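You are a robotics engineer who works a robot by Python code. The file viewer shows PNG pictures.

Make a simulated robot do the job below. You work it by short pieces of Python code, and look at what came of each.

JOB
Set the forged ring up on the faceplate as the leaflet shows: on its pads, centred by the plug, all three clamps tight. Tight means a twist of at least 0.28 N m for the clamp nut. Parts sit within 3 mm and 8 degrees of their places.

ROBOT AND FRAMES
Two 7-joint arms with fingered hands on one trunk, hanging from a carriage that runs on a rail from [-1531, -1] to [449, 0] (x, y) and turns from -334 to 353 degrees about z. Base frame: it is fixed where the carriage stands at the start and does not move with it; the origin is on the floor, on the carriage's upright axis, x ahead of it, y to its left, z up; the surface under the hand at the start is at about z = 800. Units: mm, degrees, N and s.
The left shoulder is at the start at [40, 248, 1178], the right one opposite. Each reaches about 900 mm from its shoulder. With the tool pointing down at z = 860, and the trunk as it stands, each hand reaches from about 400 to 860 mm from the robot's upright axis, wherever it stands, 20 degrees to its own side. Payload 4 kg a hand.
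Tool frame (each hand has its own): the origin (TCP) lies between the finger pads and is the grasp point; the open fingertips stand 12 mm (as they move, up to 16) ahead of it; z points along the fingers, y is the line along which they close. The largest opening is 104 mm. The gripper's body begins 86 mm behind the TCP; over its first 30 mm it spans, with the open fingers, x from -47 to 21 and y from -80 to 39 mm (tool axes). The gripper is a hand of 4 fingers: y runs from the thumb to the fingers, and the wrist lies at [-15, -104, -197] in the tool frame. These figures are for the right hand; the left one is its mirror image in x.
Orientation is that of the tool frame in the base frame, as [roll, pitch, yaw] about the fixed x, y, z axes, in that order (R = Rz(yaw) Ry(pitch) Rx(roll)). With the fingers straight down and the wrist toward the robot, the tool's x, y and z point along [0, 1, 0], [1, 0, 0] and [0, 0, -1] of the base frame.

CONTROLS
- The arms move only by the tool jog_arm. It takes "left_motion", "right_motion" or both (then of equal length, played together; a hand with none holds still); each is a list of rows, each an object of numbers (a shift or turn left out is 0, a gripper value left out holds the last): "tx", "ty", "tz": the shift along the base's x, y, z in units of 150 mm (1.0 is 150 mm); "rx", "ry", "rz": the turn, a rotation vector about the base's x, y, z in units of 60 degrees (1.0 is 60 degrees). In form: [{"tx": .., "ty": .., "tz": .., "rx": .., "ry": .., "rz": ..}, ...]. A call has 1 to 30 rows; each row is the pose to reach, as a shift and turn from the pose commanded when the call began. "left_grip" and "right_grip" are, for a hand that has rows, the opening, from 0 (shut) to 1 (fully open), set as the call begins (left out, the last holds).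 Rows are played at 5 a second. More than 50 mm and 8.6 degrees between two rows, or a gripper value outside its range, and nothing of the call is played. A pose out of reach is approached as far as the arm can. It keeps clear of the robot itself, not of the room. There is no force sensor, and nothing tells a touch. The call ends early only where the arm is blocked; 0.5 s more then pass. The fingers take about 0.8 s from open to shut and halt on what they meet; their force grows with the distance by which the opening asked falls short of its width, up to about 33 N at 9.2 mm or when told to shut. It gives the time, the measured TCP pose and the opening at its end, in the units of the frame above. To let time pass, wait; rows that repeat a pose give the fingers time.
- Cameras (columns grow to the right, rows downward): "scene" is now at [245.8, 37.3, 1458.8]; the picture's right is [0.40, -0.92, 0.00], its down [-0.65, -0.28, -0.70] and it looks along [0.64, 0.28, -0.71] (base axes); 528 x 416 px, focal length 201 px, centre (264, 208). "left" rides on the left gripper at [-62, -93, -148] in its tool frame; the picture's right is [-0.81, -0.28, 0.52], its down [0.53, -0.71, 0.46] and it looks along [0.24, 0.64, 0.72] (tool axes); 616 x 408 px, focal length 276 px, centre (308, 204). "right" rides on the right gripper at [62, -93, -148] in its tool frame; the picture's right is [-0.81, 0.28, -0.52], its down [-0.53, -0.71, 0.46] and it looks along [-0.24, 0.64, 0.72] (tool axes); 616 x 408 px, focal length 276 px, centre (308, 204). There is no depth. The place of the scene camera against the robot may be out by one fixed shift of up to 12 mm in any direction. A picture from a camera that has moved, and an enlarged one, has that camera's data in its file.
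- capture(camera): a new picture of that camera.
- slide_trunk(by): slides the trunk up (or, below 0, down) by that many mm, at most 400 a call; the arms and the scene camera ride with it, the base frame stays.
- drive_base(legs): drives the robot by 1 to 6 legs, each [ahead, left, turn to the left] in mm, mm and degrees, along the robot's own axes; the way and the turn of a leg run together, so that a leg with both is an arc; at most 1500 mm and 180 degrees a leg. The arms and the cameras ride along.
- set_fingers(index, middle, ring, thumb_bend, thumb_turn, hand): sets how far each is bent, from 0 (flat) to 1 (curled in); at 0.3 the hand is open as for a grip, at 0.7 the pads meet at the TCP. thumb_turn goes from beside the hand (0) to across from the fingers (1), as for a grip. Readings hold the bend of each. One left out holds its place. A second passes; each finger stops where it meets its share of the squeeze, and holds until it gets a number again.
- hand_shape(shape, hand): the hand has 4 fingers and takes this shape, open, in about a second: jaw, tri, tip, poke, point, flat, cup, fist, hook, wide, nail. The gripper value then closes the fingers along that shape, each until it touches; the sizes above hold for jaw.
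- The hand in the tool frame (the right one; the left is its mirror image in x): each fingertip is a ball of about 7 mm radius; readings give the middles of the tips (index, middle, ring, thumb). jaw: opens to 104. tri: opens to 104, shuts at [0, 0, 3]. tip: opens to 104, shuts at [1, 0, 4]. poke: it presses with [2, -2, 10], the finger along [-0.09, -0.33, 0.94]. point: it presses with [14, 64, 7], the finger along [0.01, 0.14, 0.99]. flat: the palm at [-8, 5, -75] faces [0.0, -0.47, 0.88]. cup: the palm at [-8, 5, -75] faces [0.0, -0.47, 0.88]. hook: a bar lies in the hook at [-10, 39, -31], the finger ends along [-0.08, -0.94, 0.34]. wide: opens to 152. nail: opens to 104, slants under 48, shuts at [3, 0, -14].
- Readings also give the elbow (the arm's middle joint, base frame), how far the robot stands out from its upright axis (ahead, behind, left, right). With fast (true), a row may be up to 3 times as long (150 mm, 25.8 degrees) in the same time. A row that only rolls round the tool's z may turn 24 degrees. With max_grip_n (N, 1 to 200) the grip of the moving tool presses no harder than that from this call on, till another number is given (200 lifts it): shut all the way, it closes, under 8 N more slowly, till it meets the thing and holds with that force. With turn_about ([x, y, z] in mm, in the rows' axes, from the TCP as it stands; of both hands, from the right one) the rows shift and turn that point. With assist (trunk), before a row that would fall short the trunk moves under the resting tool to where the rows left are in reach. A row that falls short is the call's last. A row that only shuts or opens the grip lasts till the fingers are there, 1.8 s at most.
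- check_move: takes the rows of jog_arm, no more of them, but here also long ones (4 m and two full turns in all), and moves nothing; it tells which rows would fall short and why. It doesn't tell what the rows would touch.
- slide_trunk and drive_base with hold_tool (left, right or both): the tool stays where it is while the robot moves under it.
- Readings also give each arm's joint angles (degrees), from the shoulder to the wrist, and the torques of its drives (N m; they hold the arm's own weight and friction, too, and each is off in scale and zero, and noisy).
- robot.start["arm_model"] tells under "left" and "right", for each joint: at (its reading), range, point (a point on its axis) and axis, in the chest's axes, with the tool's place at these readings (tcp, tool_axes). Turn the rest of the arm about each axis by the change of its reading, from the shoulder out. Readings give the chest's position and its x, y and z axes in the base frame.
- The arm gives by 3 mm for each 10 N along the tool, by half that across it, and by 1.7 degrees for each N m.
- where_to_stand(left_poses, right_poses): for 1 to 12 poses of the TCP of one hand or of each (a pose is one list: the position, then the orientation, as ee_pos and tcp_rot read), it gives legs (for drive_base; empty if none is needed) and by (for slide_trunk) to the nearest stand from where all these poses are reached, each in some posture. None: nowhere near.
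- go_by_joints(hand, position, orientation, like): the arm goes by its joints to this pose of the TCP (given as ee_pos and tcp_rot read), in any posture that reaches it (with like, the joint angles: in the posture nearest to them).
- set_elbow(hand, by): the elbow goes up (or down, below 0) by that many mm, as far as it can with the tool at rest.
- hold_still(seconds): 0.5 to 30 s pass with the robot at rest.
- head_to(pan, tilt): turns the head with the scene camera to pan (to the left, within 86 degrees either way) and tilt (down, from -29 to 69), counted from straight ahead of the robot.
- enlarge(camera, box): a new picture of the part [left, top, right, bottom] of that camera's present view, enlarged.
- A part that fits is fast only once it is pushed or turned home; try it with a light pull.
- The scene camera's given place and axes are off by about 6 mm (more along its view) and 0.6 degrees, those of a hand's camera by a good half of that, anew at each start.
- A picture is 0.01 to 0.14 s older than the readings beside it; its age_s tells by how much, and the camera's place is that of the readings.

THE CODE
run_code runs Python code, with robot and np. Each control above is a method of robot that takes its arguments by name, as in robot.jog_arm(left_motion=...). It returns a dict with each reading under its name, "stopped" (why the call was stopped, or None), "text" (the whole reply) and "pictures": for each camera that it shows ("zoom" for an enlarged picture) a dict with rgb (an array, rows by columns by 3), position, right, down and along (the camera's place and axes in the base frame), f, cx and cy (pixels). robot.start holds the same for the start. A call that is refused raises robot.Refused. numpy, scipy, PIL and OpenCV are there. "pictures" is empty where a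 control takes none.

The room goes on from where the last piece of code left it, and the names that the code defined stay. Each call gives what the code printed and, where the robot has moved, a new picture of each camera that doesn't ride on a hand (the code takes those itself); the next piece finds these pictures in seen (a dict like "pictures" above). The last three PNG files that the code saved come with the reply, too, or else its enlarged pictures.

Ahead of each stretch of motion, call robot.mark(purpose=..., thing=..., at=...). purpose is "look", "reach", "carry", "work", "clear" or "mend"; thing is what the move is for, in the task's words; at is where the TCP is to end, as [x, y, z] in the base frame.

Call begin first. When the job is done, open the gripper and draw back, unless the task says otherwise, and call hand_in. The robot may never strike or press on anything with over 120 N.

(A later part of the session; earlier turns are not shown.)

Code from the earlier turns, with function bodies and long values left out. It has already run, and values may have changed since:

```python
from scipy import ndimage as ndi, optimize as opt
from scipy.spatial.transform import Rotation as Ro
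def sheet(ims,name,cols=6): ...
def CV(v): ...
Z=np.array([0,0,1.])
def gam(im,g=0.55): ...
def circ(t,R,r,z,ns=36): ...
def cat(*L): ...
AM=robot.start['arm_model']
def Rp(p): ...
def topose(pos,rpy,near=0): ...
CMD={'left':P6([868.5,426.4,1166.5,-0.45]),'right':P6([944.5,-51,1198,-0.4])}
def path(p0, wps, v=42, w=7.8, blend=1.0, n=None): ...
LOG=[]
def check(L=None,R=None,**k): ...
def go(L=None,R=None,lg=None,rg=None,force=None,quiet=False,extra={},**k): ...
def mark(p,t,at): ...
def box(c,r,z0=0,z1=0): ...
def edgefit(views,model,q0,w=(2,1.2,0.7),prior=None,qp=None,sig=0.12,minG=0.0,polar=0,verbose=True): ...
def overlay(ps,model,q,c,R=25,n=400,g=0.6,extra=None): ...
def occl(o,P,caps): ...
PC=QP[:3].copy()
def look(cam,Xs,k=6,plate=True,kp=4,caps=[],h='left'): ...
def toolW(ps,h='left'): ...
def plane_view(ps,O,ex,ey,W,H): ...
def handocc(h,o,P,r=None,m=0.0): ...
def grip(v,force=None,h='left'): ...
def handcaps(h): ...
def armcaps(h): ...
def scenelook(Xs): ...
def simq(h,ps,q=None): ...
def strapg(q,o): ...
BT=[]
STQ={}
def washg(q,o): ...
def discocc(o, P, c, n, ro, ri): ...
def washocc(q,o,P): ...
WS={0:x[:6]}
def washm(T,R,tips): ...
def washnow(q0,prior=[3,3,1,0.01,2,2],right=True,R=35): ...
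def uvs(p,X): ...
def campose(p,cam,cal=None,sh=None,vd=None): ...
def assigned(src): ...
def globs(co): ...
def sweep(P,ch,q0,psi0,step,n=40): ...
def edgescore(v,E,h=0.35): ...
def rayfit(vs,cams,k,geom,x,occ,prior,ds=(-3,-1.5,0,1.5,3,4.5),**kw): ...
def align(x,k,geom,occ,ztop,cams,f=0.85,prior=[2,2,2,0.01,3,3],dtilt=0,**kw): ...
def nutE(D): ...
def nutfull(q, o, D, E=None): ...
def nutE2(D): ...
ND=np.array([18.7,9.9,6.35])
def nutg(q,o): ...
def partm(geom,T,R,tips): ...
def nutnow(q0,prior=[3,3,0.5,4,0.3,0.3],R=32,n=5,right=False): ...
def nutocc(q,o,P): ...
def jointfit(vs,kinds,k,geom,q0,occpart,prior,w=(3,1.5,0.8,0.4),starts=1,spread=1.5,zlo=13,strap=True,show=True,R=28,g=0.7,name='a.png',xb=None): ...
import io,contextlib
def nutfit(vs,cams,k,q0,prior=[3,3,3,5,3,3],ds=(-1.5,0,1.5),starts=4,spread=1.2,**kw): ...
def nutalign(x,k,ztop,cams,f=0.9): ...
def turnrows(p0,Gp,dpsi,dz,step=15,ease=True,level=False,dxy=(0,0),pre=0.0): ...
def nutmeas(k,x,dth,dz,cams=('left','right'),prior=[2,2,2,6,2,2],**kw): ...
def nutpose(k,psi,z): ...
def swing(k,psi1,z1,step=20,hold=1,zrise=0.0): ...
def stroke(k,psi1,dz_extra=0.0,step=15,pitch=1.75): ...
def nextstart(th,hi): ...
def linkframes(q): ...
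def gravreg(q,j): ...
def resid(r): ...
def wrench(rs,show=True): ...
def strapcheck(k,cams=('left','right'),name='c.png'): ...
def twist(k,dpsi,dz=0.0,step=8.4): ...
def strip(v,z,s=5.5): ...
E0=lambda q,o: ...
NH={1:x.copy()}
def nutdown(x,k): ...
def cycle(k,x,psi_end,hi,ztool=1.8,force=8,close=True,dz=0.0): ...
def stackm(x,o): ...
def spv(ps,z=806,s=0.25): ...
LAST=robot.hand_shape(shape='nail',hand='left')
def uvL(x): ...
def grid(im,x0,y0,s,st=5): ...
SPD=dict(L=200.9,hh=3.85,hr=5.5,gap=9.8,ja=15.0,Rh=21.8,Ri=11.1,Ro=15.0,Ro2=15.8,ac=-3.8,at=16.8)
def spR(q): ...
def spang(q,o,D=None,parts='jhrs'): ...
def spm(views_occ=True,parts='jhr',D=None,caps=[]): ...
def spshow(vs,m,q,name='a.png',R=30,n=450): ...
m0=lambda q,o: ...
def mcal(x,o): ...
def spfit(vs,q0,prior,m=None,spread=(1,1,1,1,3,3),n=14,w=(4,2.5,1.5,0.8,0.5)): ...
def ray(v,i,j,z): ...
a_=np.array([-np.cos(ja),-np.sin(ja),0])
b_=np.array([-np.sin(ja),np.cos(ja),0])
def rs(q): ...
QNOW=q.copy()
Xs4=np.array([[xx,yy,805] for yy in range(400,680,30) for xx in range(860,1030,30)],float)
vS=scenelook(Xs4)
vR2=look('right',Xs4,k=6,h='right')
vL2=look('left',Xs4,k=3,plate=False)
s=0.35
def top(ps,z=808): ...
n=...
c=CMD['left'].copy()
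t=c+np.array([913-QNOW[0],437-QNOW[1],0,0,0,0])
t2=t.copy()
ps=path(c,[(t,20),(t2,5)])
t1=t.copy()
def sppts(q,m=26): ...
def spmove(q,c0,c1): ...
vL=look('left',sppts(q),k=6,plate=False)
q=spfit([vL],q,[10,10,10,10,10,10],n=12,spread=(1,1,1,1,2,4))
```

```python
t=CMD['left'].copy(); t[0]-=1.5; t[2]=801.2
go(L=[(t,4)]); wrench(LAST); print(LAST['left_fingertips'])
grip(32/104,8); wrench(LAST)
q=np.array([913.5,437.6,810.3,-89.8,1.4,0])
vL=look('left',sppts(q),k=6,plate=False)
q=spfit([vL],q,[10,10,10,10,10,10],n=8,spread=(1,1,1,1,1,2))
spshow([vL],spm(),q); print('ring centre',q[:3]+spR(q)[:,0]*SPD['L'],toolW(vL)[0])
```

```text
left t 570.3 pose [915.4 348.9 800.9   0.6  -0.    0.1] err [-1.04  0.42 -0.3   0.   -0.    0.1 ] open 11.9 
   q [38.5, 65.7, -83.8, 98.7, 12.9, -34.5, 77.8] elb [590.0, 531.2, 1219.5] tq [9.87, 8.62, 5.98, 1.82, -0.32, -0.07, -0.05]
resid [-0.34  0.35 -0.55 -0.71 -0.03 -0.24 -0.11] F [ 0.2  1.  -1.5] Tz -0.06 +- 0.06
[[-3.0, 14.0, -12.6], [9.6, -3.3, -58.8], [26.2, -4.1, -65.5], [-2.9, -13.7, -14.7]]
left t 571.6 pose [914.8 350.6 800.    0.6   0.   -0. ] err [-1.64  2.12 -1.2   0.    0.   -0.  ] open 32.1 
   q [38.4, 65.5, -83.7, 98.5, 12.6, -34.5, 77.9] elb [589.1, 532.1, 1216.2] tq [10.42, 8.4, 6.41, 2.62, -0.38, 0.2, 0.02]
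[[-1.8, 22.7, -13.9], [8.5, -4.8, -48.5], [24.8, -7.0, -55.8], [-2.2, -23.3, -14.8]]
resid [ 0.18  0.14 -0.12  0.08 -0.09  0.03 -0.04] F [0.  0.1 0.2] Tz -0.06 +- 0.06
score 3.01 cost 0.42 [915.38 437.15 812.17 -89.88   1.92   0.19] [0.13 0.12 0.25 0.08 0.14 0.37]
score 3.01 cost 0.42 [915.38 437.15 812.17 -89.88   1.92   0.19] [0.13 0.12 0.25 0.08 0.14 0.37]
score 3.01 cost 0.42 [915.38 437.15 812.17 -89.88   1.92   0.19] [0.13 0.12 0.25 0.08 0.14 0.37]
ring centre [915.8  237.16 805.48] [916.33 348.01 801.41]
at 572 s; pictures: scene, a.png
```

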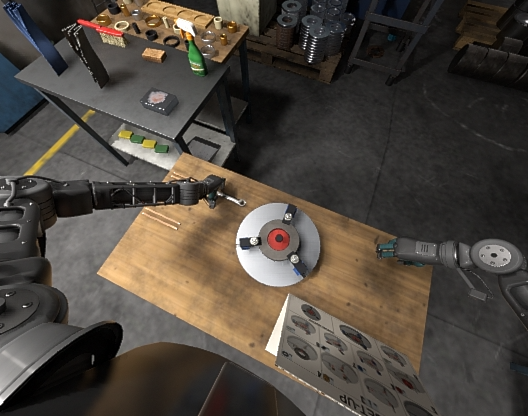

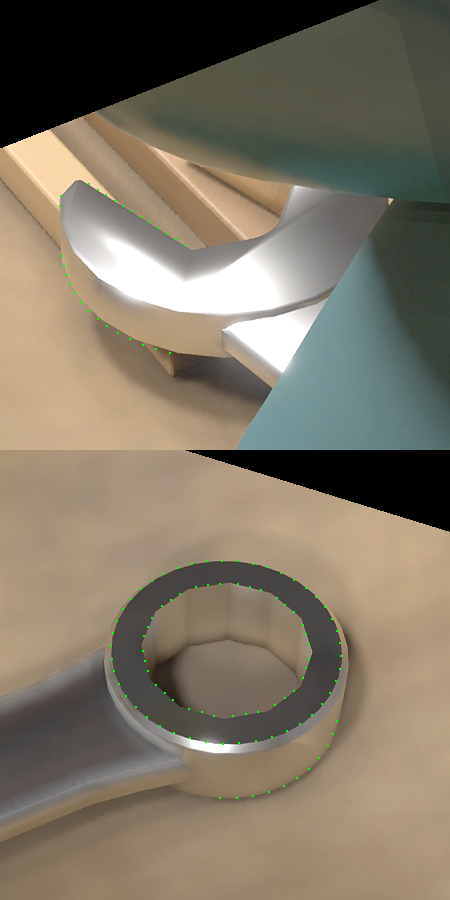

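```python
QS=q.copy()
off=toolW(vL)[0]-CMD['left'][:3]; print(off)
g=np.r_[QS[:3]+spR(QS)[:,0]*96+np.array([1.0,0,3.5]),0.1,1.9,0]
a=g.copy(); a[2]=834
mark('mend','spanner (grip anew with three fingers)',g)
go(L=[(a,16)],force=200)
LAST=robot.hand_shape(shape='tri',hand='left'); print(LAST['left_fingertips'])
b=g.copy(); b[2]+=1.5
ps=path(CMD['left'],[(b,6)])
go(L=ps,lg=30/104); print(LAST['left_fingertips']); wrench(LAST)
vL=look('left',sppts(QS),k=6,plate=False)
q=spfit([vL],QS,[10,10,10,10,10,10],n=5,spread=(1,1,1,1,1,2))
T_,R_=toolW(vL); print('shaft in tool',R_.T@(q[:3]+spR(q)[:,0]*96-T_),T_)
sheet([overlay(vL,spm(),q,q[:3],R=30,n=500),overlay(vL,None,None,g[:3]-Z*3,R=30,n=500)],'a.png',2)
```

```text
[-0.11 -0.48  0.21]
left t 573.1 pose [915.9  340.9  833.1    0.5    1.8   -0.28] err [-0.68 -0.31 -0.9   0.4  -0.1  -0.28] open 32.1 
   q [42.8, 68.0, -85.8, 104.6, 14.8, -39.7, 76.3] elb [592.1, 537.1, 1234.2] tq [10.5, 8.02, 6.57, 2.8, -0.36, 0.16, 0.02]
[[-6.8, 57.0, 2.9], [9.6, 53.1, 4.9], [24.8, -7.0, -55.8], [-1.8, -57.7, 1.7]]
left t 575.7 pose [916.2  340.8  813.8    0.2    2.1    0.01] err [-0.38 -0.41 -0.16  0.1   0.2   0.01] open 29.3 
   q [41.1, 65.8, -85.7, 101.5, 12.7, -38.7, 77.4] elb [590.8, 528.1, 1222.5] tq [10.58, 7.62, 6.8, 2.87, -0.32, 0.11, 0.05]
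[[-8.0, 22.1, 4.6], [9.4, 21.9, 4.5], [24.5, -7.4, -55.4], [-0.1, -23.2, 3.1]]
resid [ 0.22 -0.14  0.19  0.25  0.02 -0.03 -0.  ] F [-0.6 -0.   1.1] Tz 0.01 +- 0.06
score 2.83 cost 0.51 [915.24 438.22 810.49 -89.96   1.73  -0.24] [0.13 0.09 0.17 0.07 0.11 0.26]
score 2.83 cost 0.51 [915.24 438.22 810.49 -89.96   1.73  -0.24] [0.13 0.09 0.17 0.07 0.11 0.26]
score 2.83 cost 0.51 [915.24 438.22 810.49 -89.96   1.73  -0.24] [0.13 0.09 0.17 0.07 0.11 0.26]
shaft in tool [ 0.8  -0.9   5.32] [916.2  341.29 812.87]
at 576 s; pictures: scene, a.png
```

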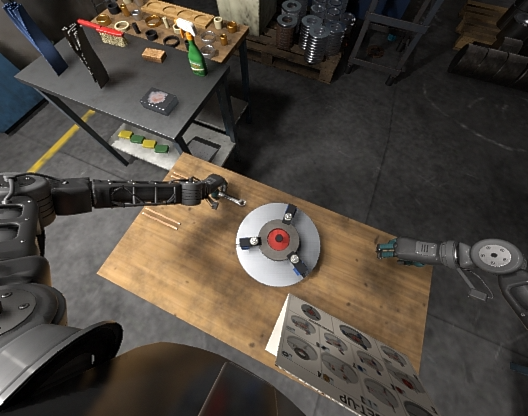

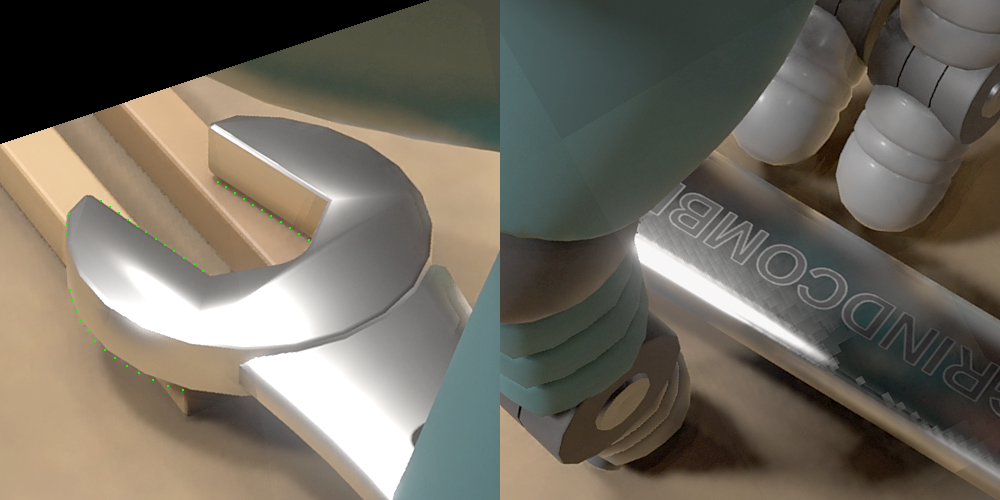

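```python
def spm(parts='jhr',D=None,caps=[]):
    cch={}; r=LAST; T=CMD['left'][:3].copy()
    def m(q,o):
        P,Tn,N,use=spang(q,o,D,parts); key=tuple(np.round(o))+tuple(np.round(q[:6]/2))
        if key not in cch:
            cch[key]=np.ones(len(P),bool) if np.linalg.norm(o-T)<220 else handocc('left',o,P,r)
            if len(caps): cch[key]&=occl(o,P,caps)
        return P,Tn,N,use&cch[key]
    return m
def sptool(q,v):
    T_,R_=toolW(v); M=R_.T@spR(q); M0=np.diag([-1.,1,-1])
    e=Ro.from_matrix(M0.T@M).as_euler('ZYX',degrees=True)
    print('head in tool',(R_.T@(q[:3]-T_)).round(2),'grip pt',(R_.T@(q[:3]+spR(q)[:,0]*96-T_)).round(2),'yaw,pitch,roll in hand',e.round(2))
    return R_.T@(q[:3]-T_),M
t=CMD['left'].copy(); t[2]-=1.9
go(L=np.array([t])); wrench(LAST)
grip(0,12); wrench(LAST)
vL=look('left',sppts(QS),k=6,plate=False)
q=spfit([vL],QS,[10,10,10,10,10,10],n=5,spread=(1,1,1,1,1,2)); SG=sptool(q,vL)
sheet([overlay(vL,spm(),q,q[:3],R=30,n=500),overlay(vL,None,None,g[:3]-Z*3,R=30,n=500)],'a.png',2)
```

```text
left t 576.1 pose [916.5  341.   813.3    0.2    2.1   -0.09] err [-0.08 -0.21  1.24  0.1   0.2  -0.09] open 30.7 
   q [41.0, 65.7, -85.7, 101.3, 12.5, -38.7, 77.5] elb [594.8, 531.1, 1220.4] tq [9.63, 7.72, 6.22, 2.57, -0.37, 0.15, 0.04]
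resid [-0.74 -0.05 -0.38 -0.05 -0.03  0.02 -0.01] F [ 0.2 -0.1 -1.2] Tz -0.03 +- 0.06
left t 577.6 pose [917.5  342.3  812.2    0.2    2.     0.01] err [0.92 1.09 0.14 0.1  0.1  0.01] open 14.4 
   q [41.0, 65.7, -85.6, 101.3, 12.5, -38.6, 77.6] elb [594.8, 531.1, 1220.4] tq [9.23, 8.47, 5.44, 2.38, -0.22, -0.01, -0.02]
[[-7.6, 12.3, 3.7], [8.9, 14.4, 4.1], [24.6, -7.8, -61.0], [-0.5, -15.3, 2.8]]
resid [-1.15  0.7  -1.17 -0.24  0.12 -0.15 -0.07] F [-1.4  0.6 -1. ] Tz -0.05 +- 0.06
score 2.94 cost 0.56 [915.33 436.97 811.19 -90.05   1.81  -0.89] [0.1  0.08 0.12 0.06 0.1  0.21]
score 2.94 cost 0.56 [915.33 436.97 811.19 -90.05   1.81  -0.89] [0.1  0.08 0.12 0.06 0.1  0.21]
score 2.94 cost 0.56 [915.33 436.97 811.19 -90.05   1.81  -0.89] [0.1  0.08 0.12 0.06 0.1  0.21]
head in tool [96.69 -1.66  4.61] grip pt [ 0.69 -2.57  4.57] yaw,pitch,roll in hand [-0.54 -0.02 -1.22]
at 578 s; pictures: scene, a.png
```

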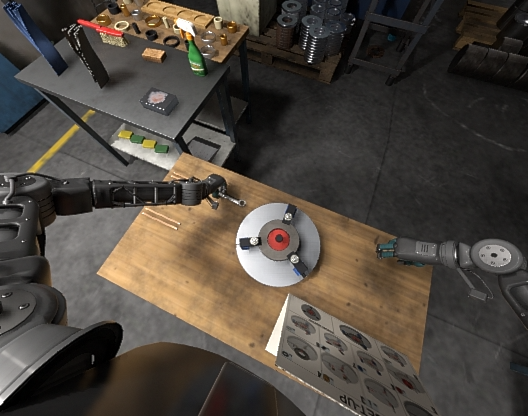

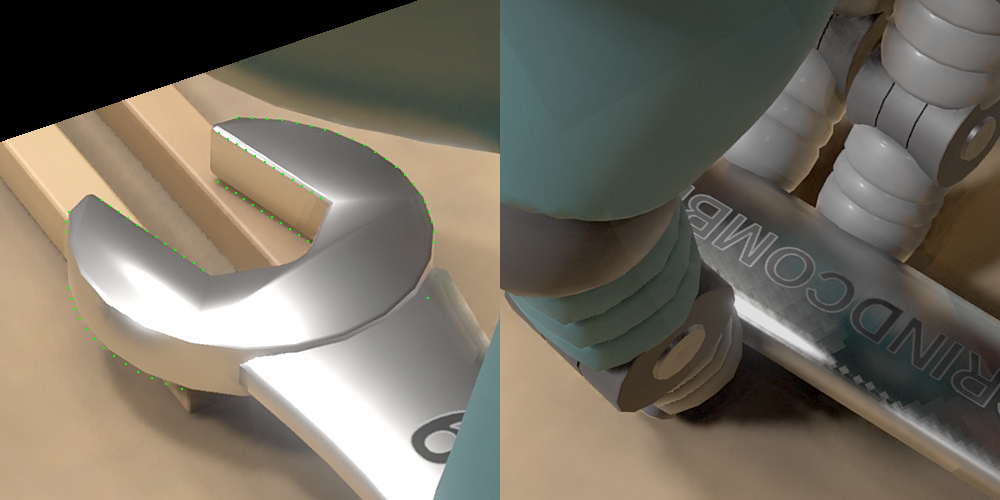

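```python
def spfromtool(SG,c=None):
    c=CMD['left'] if c is None else c; R=Rp(c); e=Ro.from_matrix(R@SG[1]).as_euler('ZYX',degrees=True); e[0]=c[3]-90+(e[0]-c[3]+90+180)%360-180
    return np.r_[c[:3]+R@SG[0],e]
t=CMD['left'].copy()
mark('carry','spanner',t+np.array([0,0,22,0,0,0]))
go(L=np.array([t+np.array([0,0,dz,0,0,0]) for dz in (3,9,16,22)])); print(LAST['left_fingertips']); wrench(LAST)
q=spfromtool(SG)
vL=look('left',sppts(q),k=6,plate=False)
q=spfit([vL],q,[10,10,10,10,10,10],n=8,spread=(1,1,1,1,1.5,5)); SG=sptool(q,vL)
sheet([overlay(vL,spm(),q,q[:3],R=30,n=500),overlay(vL,spm(),q,q[:3]+spR(q)[:,0]*200,R=30,n=500),overlay(vL,None,None,CMD['left'][:3]-Z*3,R=30,n=500)],'a.png',3)
```

```text
left t 578.8 pose [915.4  341.8  834.1    0.3    2.1    0.01] err [-1.18  0.59  0.04  0.2   0.2   0.01] open 13.8 
   q [42.3, 67.9, -85.1, 104.7, 15.3, -40.2, 75.4] elb [590.9, 539.9, 1233.9] tq [11.77, 8.01, 7.19, 2.82, -0.41, 0.14, 0.01]
[[-7.6, 12.3, 3.7], [8.9, 14.4, 4.1], [24.9, -4.5, -64.5], [-0.5, -15.3, 2.8]]
resid [ 1.54  0.26  0.41  0.18 -0.06 -0.02 -0.04] F [-0.6  0.3  2.4] Tz -0.04 +- 0.06
score 2.92 cost 0.71 [914.34 438.48 829.73 -89.51   0.61  -0.81] [0.11 0.08 0.12 0.06 0.09 0.22]
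score 2.92 cost 0.71 [914.34 438.48 829.73 -89.51   0.61  -0.81] [0.11 0.08 0.12 0.06 0.09 0.22]
score 2.92 cost 0.71 [914.34 438.48 829.73 -89.51   0.61  -0.81] [0.11 0.08 0.12 0.06 0.09 0.22]
head in tool [96.74 -2.8   7.04] grip pt [ 0.77 -2.75  4.71] yaw,pitch,roll in hand [ 0.03 -1.39 -1.02]
at 579 s; pictures: scene, a.png
```

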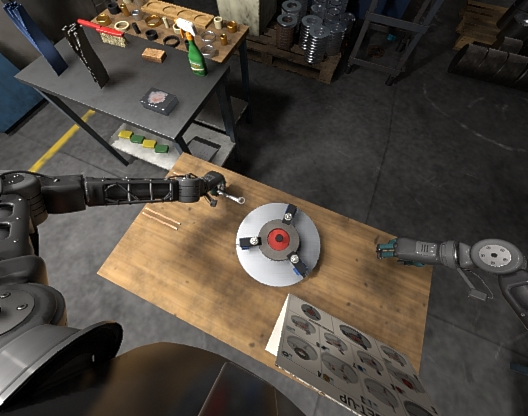

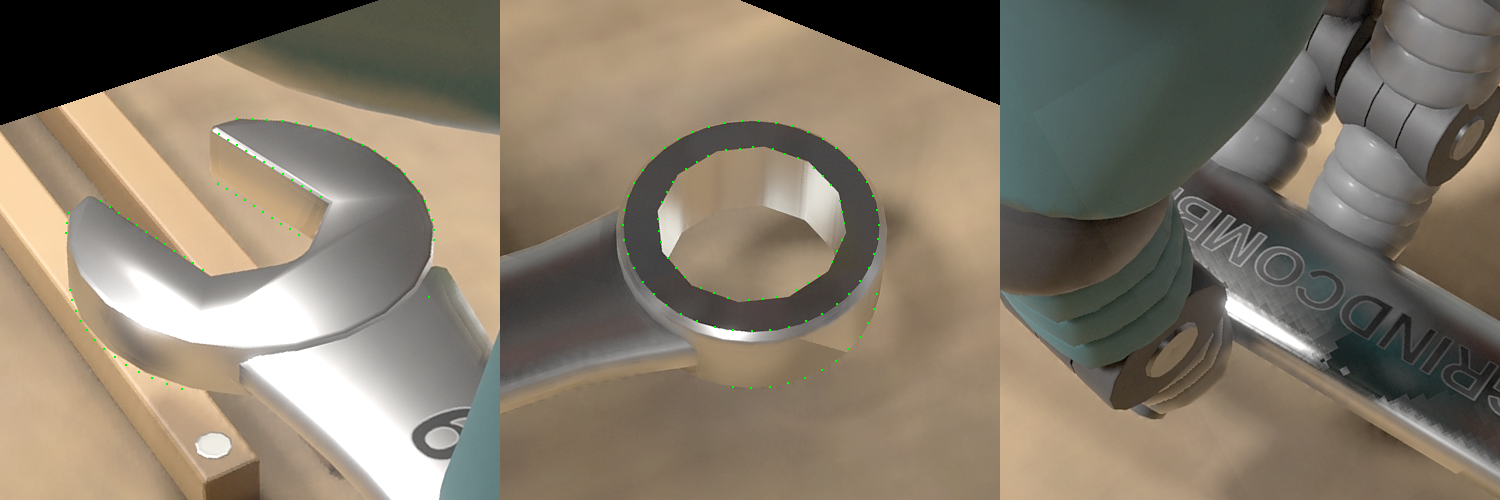

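```python
print(LAST['stands out'],LAST['trunk travel left (down, up)'])
print([ (j,AM['left']['range'][j]) for j in range(7)])
def spose(N,phi,a,z,SG,b=0.0,pitch=0.0,roll=0.0):
    # hand pose that puts the nut centre N at (a,b) of the jaw frame, the spanner level, its mid-plane at z
    Rs=spR([0,0,0,phi,pitch,roll]); H=np.r_[N[:2],z]-Rs@(a*a_+b*b_); R=Rs@SG[1].T
    psi=phi+90; 
    s=opt.least_squares(lambda x: Ro.from_matrix(Rp(np.r_[0,0,0,x])@R.T).as_rotvec(),[psi,0,0]).x
    return np.r_[H-R@SG[0],s]
np.set_printoptions(precision=1)
for k,phis in ((1,np.arange(205.3-360,45-360,-15)),(0,np.arange(-3.5,-130,-15)),(2,np.arange(337.9-360,215-360,-15))):
    ps=np.array([spose(NH[k],f,3.5,897.5,SG) for f in phis])
    pre=path(CMD['left'],[np.r_[CMD['left'][:2],930,CMD['left'][3:]],ps[0]+[0,0,30,0,0,0],ps[0]])
    o=simq('left',np.vstack([pre,ps]))
    print('nut',k); print(np.c_[phis,ps[:,:4],o[len(pre):]])
np.set_printoptions(precision=2)
```

```text
[525.0, 94.0, 608.0, 614.0] [-464.0, 299.0]
[(0, [-66.0, 170.0]), (1, [-23.0, 147.0]), (2, [-147.0, 147.0]), (3, [2.0, 144.0]), (4, [-164.0, 164.0]), (5, [-115.0, 115.0]), (6, [-172.0, 172.0])]
nut 1
[[-154.7  686.5   66.5  902.2  -64.7   43.4   57.8  -98.9  137.    15.5  -44.7   32.7    0.   614.8  506.3 1194. ]
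 [-169.7  677.7   91.2  902.2  -79.7   53.9   62.6 -107.   136.1   33.3  -34.     9.3    0.   618.3  522.4 1230.8]
 [-184.7  675.4  117.3  902.2  -94.7   63.8   65.  -113.9  133.5   61.   -29.8  -25.1    0.   622.2  530.  1258.4]
 [-199.7  680.1  143.1  902.2 -109.7   65.7   66.1 -112.2  129.5   85.6  -36.6  -58.7    0.   620.5  533.  1266.2]
 [-214.7  691.2  166.8  902.2 -124.7   67.    64.9 -109.9  124.4   98.3  -47.6  -80.5    0.   628.6  529.4 1267.7]
 [-229.7  708.1  186.8  902.2 -139.7   68.8   61.6 -108.6  118.7  104.   -58.8  -96.     0.   646.1  519.4 1267.1]
 [-244.7  729.6  201.8  902.2 -154.7   70.7   56.8 -108.2  112.7  106.1  -69.1 -108.7    0.   669.4  503.5 1265.7]
 [-259.7  754.2  210.6  902.2 -169.7   72.7   51.1 -108.5  106.9  105.8  -78.1 -120.2    0.   695.1  482.2 1264.7]
 [-274.7  780.3  212.9  902.2 -184.7   74.5   44.9 -109.3  101.5  103.8  -85.5 -131.3    0.   720.3  456.4 1264.7]
 [-289.7  806.1  208.2  902.2 -199.7   75.6   38.7 -109.9   96.9  100.1  -91.6 -142.2    0.   742.   428.2 1263.7]
 [-304.7  829.8  197.1  902.2 -214.7   76.4   32.7 -110.6   93.2   95.3  -96.1 -152.8    0.   759.7  399.1 1262.9]]
nut 0
[[  -3.5 1008.4   35.7  902.2   86.5   56.2   -7.6  -71.4   44.6   24.8 -109.2  133.4    0.   751.4  176.  1172.6]
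 [ -18.5 1004.3    9.9  902.2   71.5   55.7   -5.8  -76.3   52.3   23.4 -106.1  125.6    0.   750.2  185.6 1167.1]
 [ -33.5  993.7  -14.1  902.2   56.5   55.4   -2.9  -80.9   61.2   22.3 -102.7  118.3    0.   750.2  200.8 1162.3]
 [ -48.5  977.2  -34.4  902.2   41.5   55.5    0.5  -85.1   70.5   21.3  -98.5  111.4    0.   751.2  220.3 1159.8]
 [ -63.5  956.1  -49.8  902.2   26.5   56.1    4.6  -89.1   79.8   20.4  -93.5  104.5    0.   752.8  243.1 1160.1]
 [ -78.5  931.6  -59.3  902.2   11.5   57.2    9.1  -92.9   88.6   19.6  -87.3   97.4    0.   754.3  268.9 1163.7]
 [ -93.5  905.6  -62.   902.2   -3.5   58.7   14.1  -96.5   96.8   19.1  -79.9   89.9    0.   755.3  297.3 1170.9]
 [-108.5  879.7  -57.9  902.2  -18.5   60.7   19.5 -100.1  103.8   19.2  -71.    81.6    0.   754.9  327.7 1182.2]
 [-123.5  855.8  -47.3  902.2  -33.5   63.6   25.1 -103.9  109.5   20.5  -60.5   71.9    0.   753.2  358.5 1198.6]]
nut 2
[[ -22.1  869.8  -73.3  902.2   67.9   59.8   -8.9  -96.6   69.9   44.4 -112.9  148.8    0.   753.   167.3 1179.3]
 [ -37.1  857.7  -96.5  902.2   52.9   61.6   -9.6 -101.2   74.6   41.9 -108.8  141.     0.   756.1  163.9 1186.4]
 [ -52.1  840.  -115.8  902.2   37.9   63.6   -9.5 -105.5   80.7   39.3 -104.3  134.1    0.   760.6  165.2 1193.9]
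 [ -67.1  817.9 -129.9  902.2   22.9   65.9   -8.6 -109.5   87.6   36.6  -99.3  127.7    0.   766.5  170.4 1202.7]
 [ -82.1  792.9 -137.7  902.2    7.9   68.5   -7.3 -113.4   94.9   33.6  -93.6  121.7    0.   773.6  178.9 1213.3]
 [ -97.1  766.8 -138.9  902.2   -7.1   71.5   -5.4 -117.2  102.3   30.1  -87.1  115.9    0.   781.5  190.3 1226.4]
 [-112.1  741.2 -133.2  902.2  -22.1   75.    -3.  -121.2  109.3   26.1  -79.4  110.1    0.   789.5  204.6 1242.4]
 [-127.1  718.  -121.   902.2  -37.1   78.9   -0.2 -125.3  115.5   21.6  -70.4  104.2    0.   796.9  221.5 1261.6]
 [-142.1  698.7 -103.3  902.2  -52.1   83.4    2.8 -129.8  120.5   16.7  -59.8   98.2    0.   802.7  240.1 1284.2]]
at 579 s; pictures: none, as the robot has not moved
```

```python
print(ND)
k=1; PHI=-154.7
pre=spose(NH[k],PHI,28,897.5+7,SG)
c=CMD['left'].copy()
w1=c.copy(); w1[2]=925; w1[:2]+=[-12,-8]
w2=pre.copy(); w2[2]=940; w2[:2]+=[6,14]
ps=path(c,[(w1,28),(w2,36),(pre,14)],w=7)
r=check(L=ps)
# clearance of the spanner's lowest points along the way
for p in ps:
    q_=spfromtool(SG,p); pts=np.array([q_[:3]+spR(q_)[:,0]*u for u in range(-20,220,10)]); rr=np.linalg.norm(pts[:,:2]-PC[:2],axis=1)
    print(p[:4].round(0),'rmin %.0f zmin %.0f'%(rr.min(),pts[:,2].min()-6))
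```

```text
[18.7   9.9   6.35]
{'left': 18} every row is in reach
left fingertips at the last pose, as now bent (base frame): [[666.0, 35.0, 905.0], [682.0, 42.0, 905.0], [686.0, 66.0, 974.0], [661.0, 65.0, 905.0]]
[916. 341. 841.   0.] rmin 213 zmin 829
[913. 339. 861.   0.] rmin 210 zmin 849
[909. 336. 888.   0.] rmin 206 zmin 876
[904. 331. 912.  -1.] rmin 199 zmin 900
[890. 316. 925.  -4.] rmin 176 zmin 913
[868. 290. 927. -10.] rmin 145 zmin 916
[845. 263. 929. -17.] rmin 120 zmin 918
[822. 237. 930. -23.] rmin 107 zmin 919
[799. 210. 932. -30.] rmin 110 zmin 921
[776. 184. 933. -36.] rmin 124 zmin 922
[753. 157. 935. -42.] rmin 133 zmin 923
[731. 131. 936. -49.] rmin 132 zmin 925
[708. 104. 938. -55.] rmin 122 zmin 927
[687.  79. 938. -61.] rmin 104 zmin 927
[674.  63. 933. -64.] rmin 90 zmin 922
[670.  56. 921. -65.] rmin 85 zmin 911
[669.  52. 912. -65.] rmin 82 zmin 902
[668.  51. 909. -65.] rmin 82 zmin 898
at 579 s; pictures: scene
```

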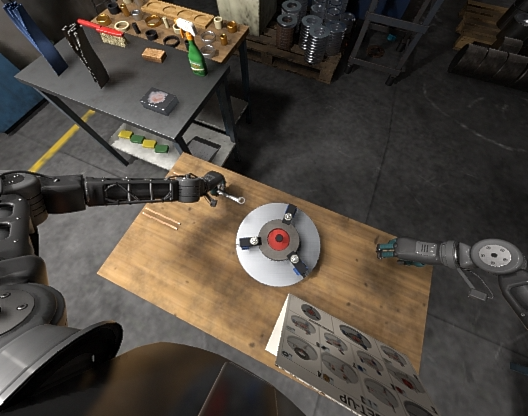

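```python
w1[2]=932; w2[2]=946; w2[:2]=pre[:2]+[3,8]
ps=path(c,[(w1,28),(w2,36),(pre,14)],w=7)
mark('carry','spanner (to clamp nut 1)',pre)
go(L=ps); print(LAST['left_fingertips']); wrench(LAST)
def spviews(k,q,cams=('left','right')):
    N=NH[k][:3]; Xn=np.vstack([box(N,24,-14,10),box(q[:3],26,-6,6)]); R=spR(q)
    caps=[(q[:3],q[:3]+R[:,0]*200,24),(N,N+Z,16)]; vs=[]
    with contextlib.redirect_stdout(io.StringIO()):
        for cam in cams:
            if cam=='left': vs.append(look('left',np.vstack([Xn,sppts(q)]),6,kp=3,caps=caps))
            elif cam=='right': vs.append(look('right',np.vstack([Xn,sppts(q)]),6,h='right',kp=4,caps=caps+handcaps('left')))
            else: vs.append(look('scene',np.vstack([Xn,sppts(q)]),kp=6,caps=caps+armcaps('left')+armcaps('right')+handcaps('left')))
    return vs
q=spfromtool(SG); vs=spviews(k,q,('left','right','scene'))
q=spfit([vs[0]],q,[10,10,10,10,10,10],n=6,spread=(1,1,1,1,1.5,3)); SG=sptool(q,vs[0])
sheet([overlay(v,spm(),q,(q[:3]+NH[k][:3])/2,R=42,n=600) for v in vs],'a.png',3)
```

```text
left t 582.3 pose [684.6   75.9  940.   -60.81  -0.2   -1.49] err [16.67 25.28 30.76  3.91  0.13  0.2 ] open 13.7 
   q [43.9, 61.6, -96.2, 143.9, 16.2, -50.0, 36.3] elb [607.5, 521.3, 1208.0] tq [7.64, 3.87, 4.46, 6.15, -0.24, 0.75, 0.07]
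[[-7.6, 12.3, 3.7], [8.9, 14.4, 4.1], [24.9, -4.5, -64.5], [-0.5, -15.3, 2.8]]
resid [0.49 0.22 0.21 0.2  0.   0.2  0.01] F [ 0.1 -0.5  0.6] Tz -0.01 +- 0.07
score 0.45 cost 1.74 [ 756.05   93.93  896.01 -156.82   -4.93   -2.73] [0.11 0.14 0.35 0.1  0.21 0.52]
score 0.53 cost 1.94 [ 754.3    95.93  905.69 -154.85    0.25   -3.6 ] [0.17 0.14 0.26 0.1  0.18 0.39]
score 0.49 cost 2.07 [ 753.6    95.08  905.92 -154.54   -1.16   -2.22] [0.16 0.15 0.27 0.1  0.18 0.41]
head in tool [70.3  17.16 45.31] grip pt [-24.62   7.2   34.99] yaw,pitch,roll in hand [-5.99 -6.17 -3.57]
at 582 s; pictures: scene, a.png
```

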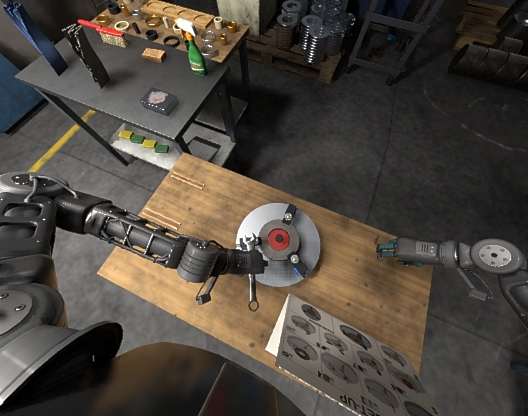

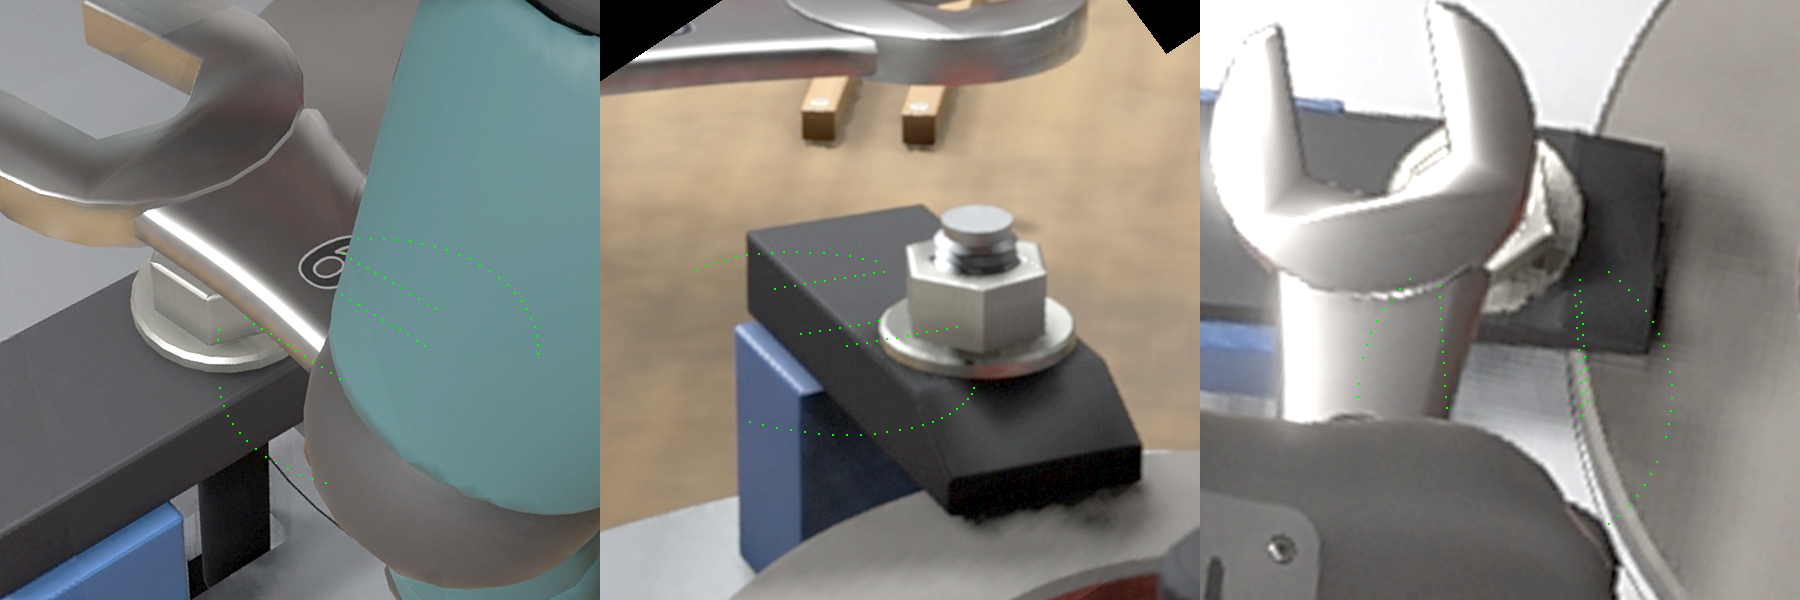

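```python
print(LAST['text'][:900])
for i,p in enumerate(ps[-7:]): print(len(ps)-7+i+1,p.round(1))
r=robot.check_move(left_motion=[dict(tx=0.0)]); print(r['text'])
print(LAST['chest position'])
M0=np.diag([-1.,1,-1]); SG=(np.array([96.74,-2.8,7.04]),M0@Ro.from_euler('ZYX',[0.03,-1.39,-1.02],degrees=True).as_matrix())
cur=topose(LAST['left_ee_pos'],LAST['left_tcp_rot'],-60); print(cur)
q=spfromtool(SG,cur); vs=spviews(k,q,('left',))
CMDsave=CMD['left'].copy(); CMD['left']=np.array(cur)
q=spfit([vs[0]],q,[10,10,10,10,10,10],n=6,spread=(1,1,1,1,1.5,3)); SG=sptool(q,vs[0])
```

```text
time_s: 582.3
left_ee_pos: [684.6, 75.9, 940.0]
left_tcp_rot: [179.1, -1.2, 29.2]
left_opening: 13.7
left_shape: tri
left_bend: [0.65, 0.65, 1.0, 0.64, 1.0]
left_fingertips: [[-7.6, 12.3, 3.7], [8.9, 14.4, 4.1], [24.9, -4.5, -64.5], [-0.5, -15.3, 2.8]]
left_joint angles: [43.9, 61.6, -96.2, 143.9, 16.2, -50.0, 36.3]
left_joint torques: [7.64, 3.87, 4.46, 6.15, -0.24, 0.75, 0.07]
left_elbow: [607.5, 521.3, 1208.0]
left hand out of reach, approached as far as the arm can: row 15 (row 15: joint 4 at its end (1 is at the shoulder); short by 10.0 mm and 2.0 degrees)
right_ee_pos: [883.4, -299.5, 964.1]
right_tcp_rot: [-180.0, 0.0, -178.0]
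right_opening: 43.9
right_shape: tri
right_bend: [0.54, 0.54, 0.95, 0.53, 1.0]
right_fingertips: [[8.9, 28.6, 4.2], [-7.7, 28.2, 3.8], [-24.8, -6.4, -56.7], [0.1, -30.2, 2.6]]
right_joint angles: [49.4, 69.2, -68.7, 99.4, 110.7, -62.2, -76.7]
right_joint tor
13 [719.5 115.7 943.1 -51.2   0.1  -1.3]
14 [697.2  89.5 944.4 -57.4  -0.1  -1.5]
15 [678.8  67.6 943.2 -62.5  -0.3  -1.6]
16 [670.3  56.6 935.1 -64.6  -0.3  -1.7]
17 [669.   53.5 922.3 -64.7  -0.3  -1.7]
18 [668.2  51.4 912.7 -64.7  -0.3  -1.7]
19 [667.9  50.6 909.2 -64.7  -0.3  -1.7]
every row is in reach
left fingertips at the last pose, as now bent (base frame): [[686.0, 59.0, 937.0], [701.0, 66.0, 937.0], [704.0, 91.0, 1006.0], [679.0, 88.0, 938.0]]
[442.2, -0.9, 1341.4]
[684.6   75.9  940.   -60.81  -0.2   -1.49]
score 2.67 cost 0.74 [ 768.38  124.41  933.35 -150.69   -0.74   -0.04] [0.09 0.08 0.11 0.06 0.09 0.22]
score 2.67 cost 0.74 [ 768.38  124.41  933.35 -150.69   -0.74   -0.04] [0.09 0.08 0.11 0.06 0.09 0.22]
score 2.67 cost 0.74 [ 768.38  124.41  933.35 -150.69   -0.74   -0.04] [0.09 0.08 0.11 0.06 0.09 0.22]
head in tool [96.68 -2.76  8.14] grip pt [ 0.73 -2.61  4.98] yaw,pitch,roll in hand [ 0.08 -1.89 -1.02]
at 582 s; pictures: scene, 4105_zoom.png, 4106_zoom.png, 4107_zoom.png
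```

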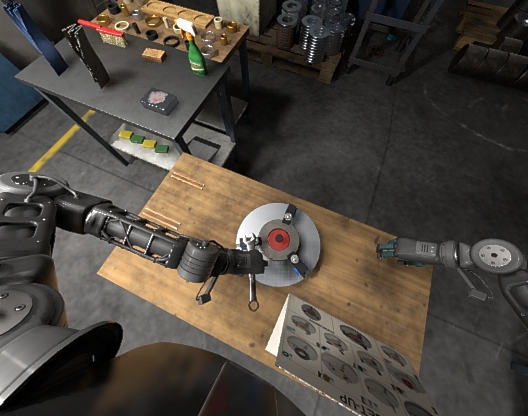

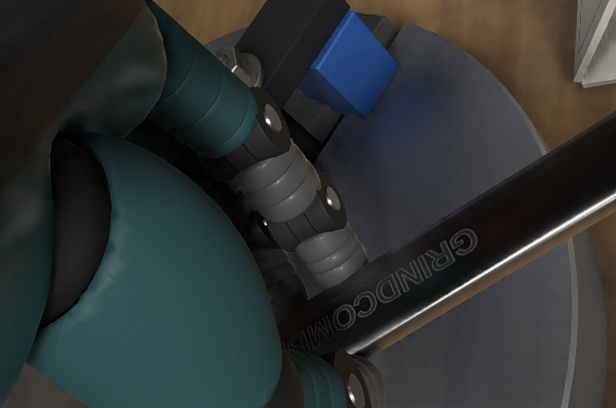

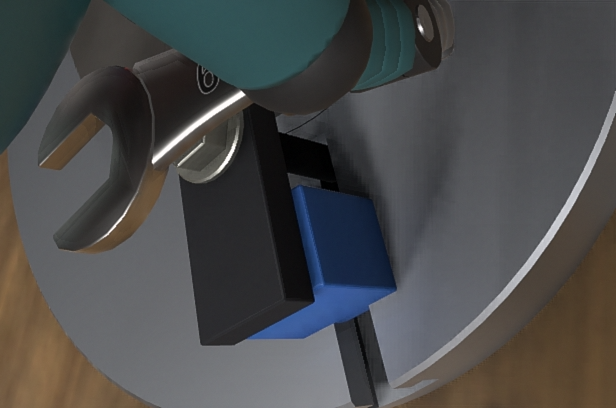

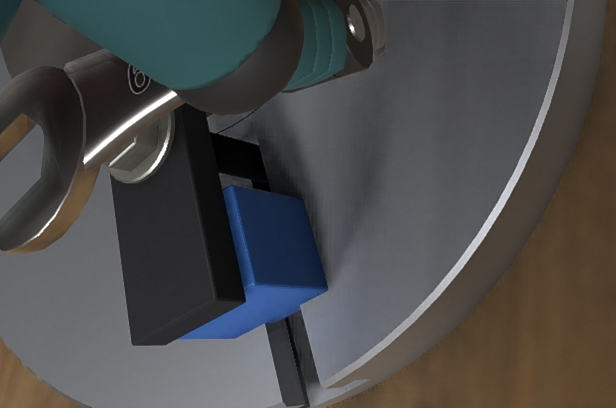

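```python
import re
def tipsat(rows):
    r=robot.check_move(left_motion=rows); return np.array(eval(re.search(r'\(base frame\): (\[\[.*?\]\])',r['text']).group(1)))
acc=[]
for d in np.arange(-0.45,0.5,0.1): acc.append(tipsat([dict(tx=float(d/150),ty=float(d/150),tz=float(d/150))])-d)
tw=np.mean(acc,0); tl=np.array(LAST['left_fingertips'])
print(tw-(cur[:3]+tl@Rp(cur).T))
dd=(tw-(cur[:3]+tl@Rp(cur).T)).mean(0)
CMD['left']=np.r_[cur[:3]+dd,cur[3:]]
c=CMD['left'].copy(); print(c)
pre=spose(NH[k],PHI,27,897.5+5,SG); print(pre)
w1=c+(pre-c)*0.3; w1[2]=924; w2=c+(pre-c)*0.85; w2[2]=920
ps=path(c,[(w1,14),(w2,14),(pre,9)],w=7)
for p in ps:
    q_=spfromtool(SG,p); d_=spR(q_).T@(NH[k][:3]-q_[:3]); print(p.round(1),'a %.1f b %.1f bottom %.1f'%(d_@a_,d_@b_,q_[2]-3.9))
r=check(L=ps)
```

```text
[[ 1.84 -2.54  0.76]
 [ 1.81 -1.36  1.09]
 [ 1.84 -1.1   1.47]
 [ 2.12 -0.8   0.85]]
[686.5   74.45 941.04 -60.81  -0.2   -1.49]
[668.61  51.39 907.5  -64.77  -0.11  -2.14]
[685.7  73.4 938.4 -61.   -0.2  -1.5] a -2.0 b 11.9 bottom 928.4
[683.2  70.3 931.2 -61.5  -0.2  -1.6] a 2.2 b 10.4 bottom 921.4
[678.7  64.3 924.2 -62.5  -0.2  -1.8] a 10.0 b 7.4 bottom 914.6
[673.4  57.6 919.7 -63.7  -0.1  -2. ] a 18.9 b 3.7 bottom 910.5
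[670.1  53.4 914.3 -64.4  -0.1  -2.1] a 24.4 b 1.2 bottom 905.3
[669.   51.9 909.3 -64.7  -0.1  -2.1] a 26.4 b 0.3 bottom 900.4
[668.6  51.4 907.5 -64.8  -0.1  -2.1] a 27.0 b 0.0 bottom 898.6
{'left': 7} every row is in reach
left fingertips at the last pose, as now bent (base frame): [[667.0, 36.0, 903.0], [683.0, 42.0, 904.0], [687.0, 66.0, 973.0], [662.0, 66.0, 904.0]]
at 582 s; pictures: scene
```

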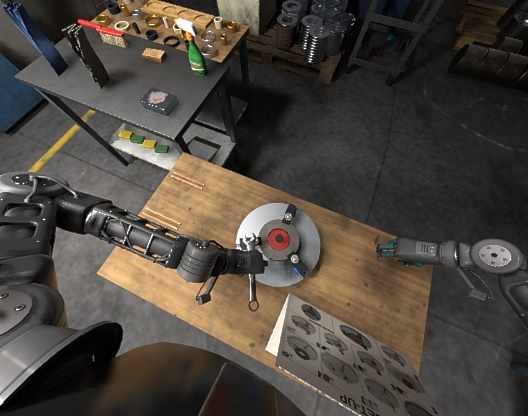

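```python
def gos(**kw):
    r=go(**kw)
    if 'out of reach' in r['text']: print([l for l in r['text'].split('\n') if 'out of reach' in l]); raise RuntimeError('short')
    return r
gos(L=ps); print(LAST['left_fingertips']); wrench(LAST)
def jawocc(q,o,P):
    # True where the ray from o to P does not pass through the spanner's head or shaft
    R=spR(q); ol=R.T@(o-q[:3]); Pl=(P-q[:3])@R; use=np.ones(len(P),bool)
    for zz in np.linspace(-3.9,3.9,5):
        f=(zz-Pl[:,2])/(ol[2]-Pl[:,2]); Q=Pl+(ol-Pl)*f[:,None]; A=Q@a_; B=Q@b_
        inh=(np.hypot(Q[:,0],Q[:,1])<22.7)&~((np.abs(B)<9.3)&(A>-3.3-(9.9-np.abs(B))*0.5))
        ins=(Q[:,0]>10)&(Q[:,0]<215)&(np.abs(Q[:,1])<14)
        use&=~((f>0)&(inh|ins))
    return use
def spjoint(k,vs,cams,q0,n0,show=True,pn=(0.7,0.7,0.4,6),w=(2.5,1.5,0.8,0.4),starts=3,R=36):
    O=[v[0]['position'] for v in vs]; n=len(vs); cch={}; r=LAST
    def model(x,o):
        i=int(np.argmin([np.linalg.norm(p-o) for p in O])); d=x[12+3*i:15+3*i]
        q=x[:6]; nq=np.r_[x[6:10],0,0]; top=np.r_[x[6:8],BT[k][2]]
        S=spang(q,o); A=nutg(nq,o); C=circ(top,np.eye(3),5.05,0,24); wq=np.r_[x[10:12],PC[2]+57,0,0,0]; Wm=washg(wq,o)
        St=strapg(STQ[k],o)
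        P,Tn,N,_=cat(S,A,C+(np.ones(24,bool),),Wm,St)
        key=(i,)+tuple(np.round(x[:3]/0.7).astype(int))+(round(x[3]/3),round(x[9]/4))
        if key not in cch:
            shaft=[(top-Z*5.5,top-Z*4,6.3)]
            u=[S[3]&nutocc(nq,o,S[0])&occl(o,S[0],shaft),A[3]&occl(o,A[0],shaft)&jawocc(q,o,A[0]),jawocc(q,o,C[0]),
               Wm[3]&(np.linalg.norm(Wm[0][:,:2]-wq[:2],axis=1)>10)&nutocc(nq,o,Wm[0])&jawocc(q,o,Wm[0])&occl(o,Wm[0],shaft),
               St[3]&nutocc(nq,o,St[0])&jawocc(q,o,St[0])&occl(o,St[0],shaft)&~discocc(o,St[0],wq[:3],Z*1.,14.2,0)&~discocc(o,St[0],wq[:3]-Z*2.8,Z*1.,14.2,0)]
            hh_=handocc('left',o,P,r)
            if cams[i]=='left': hh_[:len(S[0])+len(A[0])+24+len(Wm[0])]=True
            cch[key]=np.concatenate(u)&hh_
        return P+d,Tn,N,cch[key]
    po={'left':1.5,'right':0.25,'scene':0.5}
    pr=np.r_[5,5,5,5,5,5,pn,0.7,0.7,np.repeat([po[c] for c in cams],3)]
    x0=np.r_[q0,n0[:4],WS[k][:2],np.zeros(3*n)]; best=None
    for s in range(starts):
        xs=x0.copy()
        if s: xs[12:15]+=np.random.randn(3)*0.8; xs[:3]-=xs[12:15]
        x=edgefit(vs,model,xs,w=w,prior=pr,qp=x0,verbose=False)
        sc=-np.sum([np.log(edgescore(v,model(x,v[0]['position']))) for v in vs])
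        if best is None or sc<best[0]: best=(sc,x,edgefit.cost,edgefit.sd.copy())
    x=best[1]; d_=spR(x[:6]).T@(x[6:9]-x[:3])
    dth=(x[3]+105.24-x[9]+30)%60-30
    print('score %.2f cost %.2f'%(best[0],best[2]),'spanner',x[:6].round(2),'nut',x[6:10].round(2),'washer',x[10:12].round(2),'offs',x[12:].round(1))
    print('  nut in jaw a %.2f b %.2f  jaw bottom %.2f  jaw-nut angle %.1f'%(d_@a_,d_@b_,x[2]-3.9,dth))
    if show: sheet([overlay(v,model,x,(x[:3]+x[6:9])/2,R,600,0.7) for v in vs],'a.png')
    return x
def spmeas(k,n0,cams=('left','right'),**kw):
    global SG
    q=spfromtool(SG); vs=spviews(k,q,cams); spmeas.vs=vs
    T_,R_=toolW(vs[0]); e=Ro.from_matrix(R_@SG[1]).as_euler('ZYX',degrees=True); e[0]=q[3]+(e[0]-q[3]+180)%360-180; q=np.r_[T_+R_@SG[0],e]
    with contextlib.redirect_stdout(io.StringIO()): q=spfit([vs[0]],q,[4,4,4,4,4,4],n=3,spread=(0.5,0.5,0.5,0.7,1,2),w=(3,1.5,0.8,0.5))
    x=spjoint(k,vs,cams,q,n0,**kw)
    SG=sptool(x[:6]+np.r_[x[12:15],0,0,0],vs[0]); return x
x=spmeas(1,NH[1])
```

```text
left t 584.1 pose [668.4   51.5  908.3  -64.71  -0.04  -2.01] err [-0.21  0.11  0.8   0.05  0.07  0.13] open 14.3 
   q [41.5, 55.4, -99.6, 139.1, 11.0, -49.5, 36.0] elb [625.7, 494.6, 1183.7] tq [7.87, 2.53, 4.68, 6.93, -0.25, 0.72, 0.06]
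[[-7.6, 12.3, 3.7], [8.9, 14.4, 4.1], [24.3, -3.9, -64.9], [-0.5, -15.3, 2.8]]
resid [ 0.65 -0.42  0.63  0.6  -0.01  0.17  0.  ] F [0.  0.  1.9] Tz -0.01 +- 0.07
score -1.56 cost 0.69 spanner [ 756.04   92.92  902.2  -155.89   -0.7    -0.8 ] nut [ 776.02  112.84  901.34 -111.05] washer [775.77 112.89] offs [ 0.6  0.  -0.7 -0.3 -0.1 -0.1]
  nut in jaw a 28.08 b -2.72  jaw bottom 898.30  jaw-nut angle 0.4
head in tool [96.86 -0.57  8.83] grip pt [ 0.97 -2.58  4.8 ] yaw,pitch,roll in hand [-1.2  -2.41 -1.78]
at 584 s; pictures: scene, a.png
```

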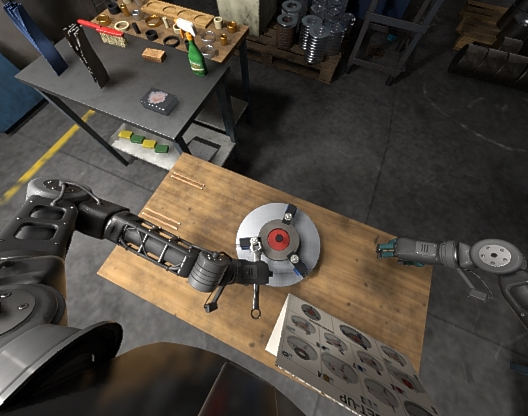

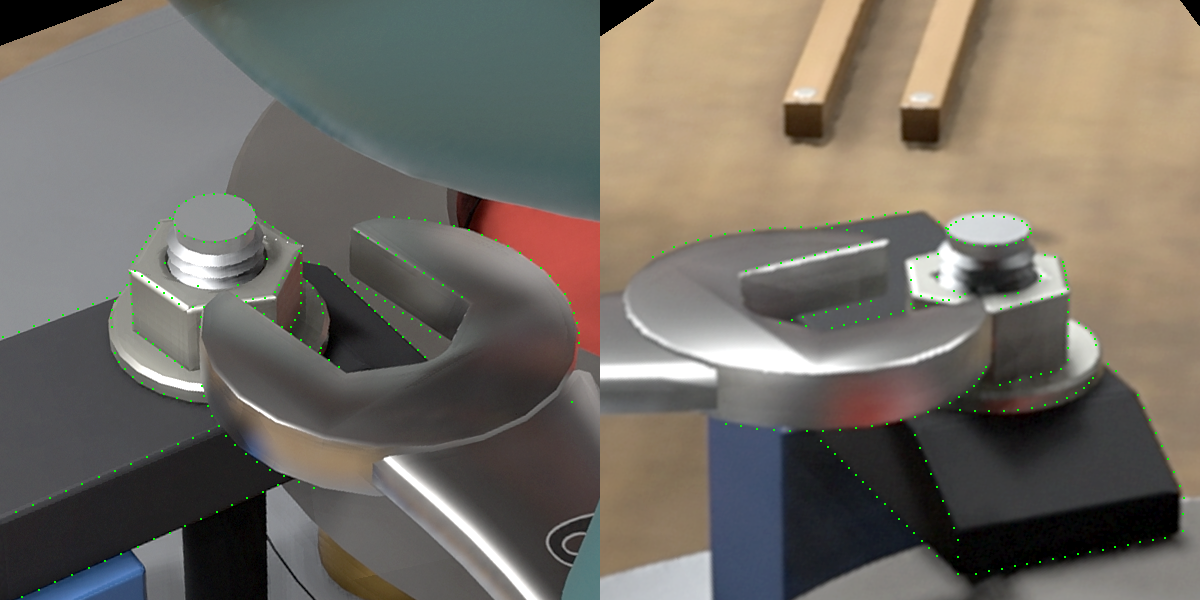

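```python
def sptarget(x,phi,a,z,b=0.0,pitch=0.0,roll=0.0,c=None):
    # hand pose (commanded) that brings the measured spanner x[:6] to the wanted place at the measured nut x[6:8]
    c=CMD['left'] if c is None else c
    Rs=spR([0,0,0,phi,pitch,roll]); H=np.r_[x[6:8],z]-Rs@(a*a_+b*b_); Rm=Rs@spR(x[:6]).T
    R=Rm@Rp(c); P=H+Rm@(c[:3]-x[:3])
    s=opt.least_squares(lambda y: Ro.from_matrix(Rp(np.r_[0,0,0,y])@R.T).as_rotvec(),[c[3]+phi-x[3],0,0]).x
    return np.r_[P,s]
ph=x[3]-((x[3]+105.24-x[9]+30)%60-30)
t1=sptarget(x,ph,27,897.6); t2=sptarget(x,ph,5,897.4)
print(t1,t2)
mark('work','clamp nut 1 (slide the spanner on)',t2)
ps=np.vstack([path(CMD['left'],[(t1,4)]),path(t1,[(t2,5)])[1:]])
gos(L=ps); print(LAST['left_fingertips']); wrench(LAST)
x=spmeas(1,x[6:10])
```

```text
[667.23  54.98 901.74 -65.16  -0.58  -3.11] [684.34  68.81 901.54 -65.16  -0.58  -3.11]
left t 586.6 pose [681.1   67.4  900.6  -65.44  -0.73  -2.97] err [-3.24 -1.41 -0.94 -0.28 -0.15  0.13] open 13.8 
   q [42.5, 58.8, -99.6, 137.7, 12.0, -44.2, 33.7] elb [615.3, 508.1, 1194.7] tq [8.32, 5.21, 5.31, 5.58, -0.62, 0.28, -0.02]
[[-8.5, 13.2, 4.8], [7.7, 14.2, 4.4], [24.3, -3.9, -64.9], [-1.7, -16.3, 3.7]]
resid [ 1.06  1.75  1.13 -0.52 -0.4  -0.28 -0.08] F [1.9 2.1 1.8] Tz 0.02 +- 0.07
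score -1.57 cost 0.67 spanner [ 769.61  108.    896.62 -156.07    0.15   -0.14] nut [ 775.86  112.88  901.06 -110.06] washer [775.41 113.3 ] offs [ 0.4 -0.  -0.6 -0.3  0.   0. ]
  nut in jaw a 7.93 b 0.15  jaw bottom 892.72  jaw-nut angle -0.8
head in tool [95.94 -0.89  8.59] grip pt [ 0.01 -2.23  5.03] yaw,pitch,roll in hand [-0.8  -2.13 -1.99]
at 587 s; pictures: scene, a.png
```

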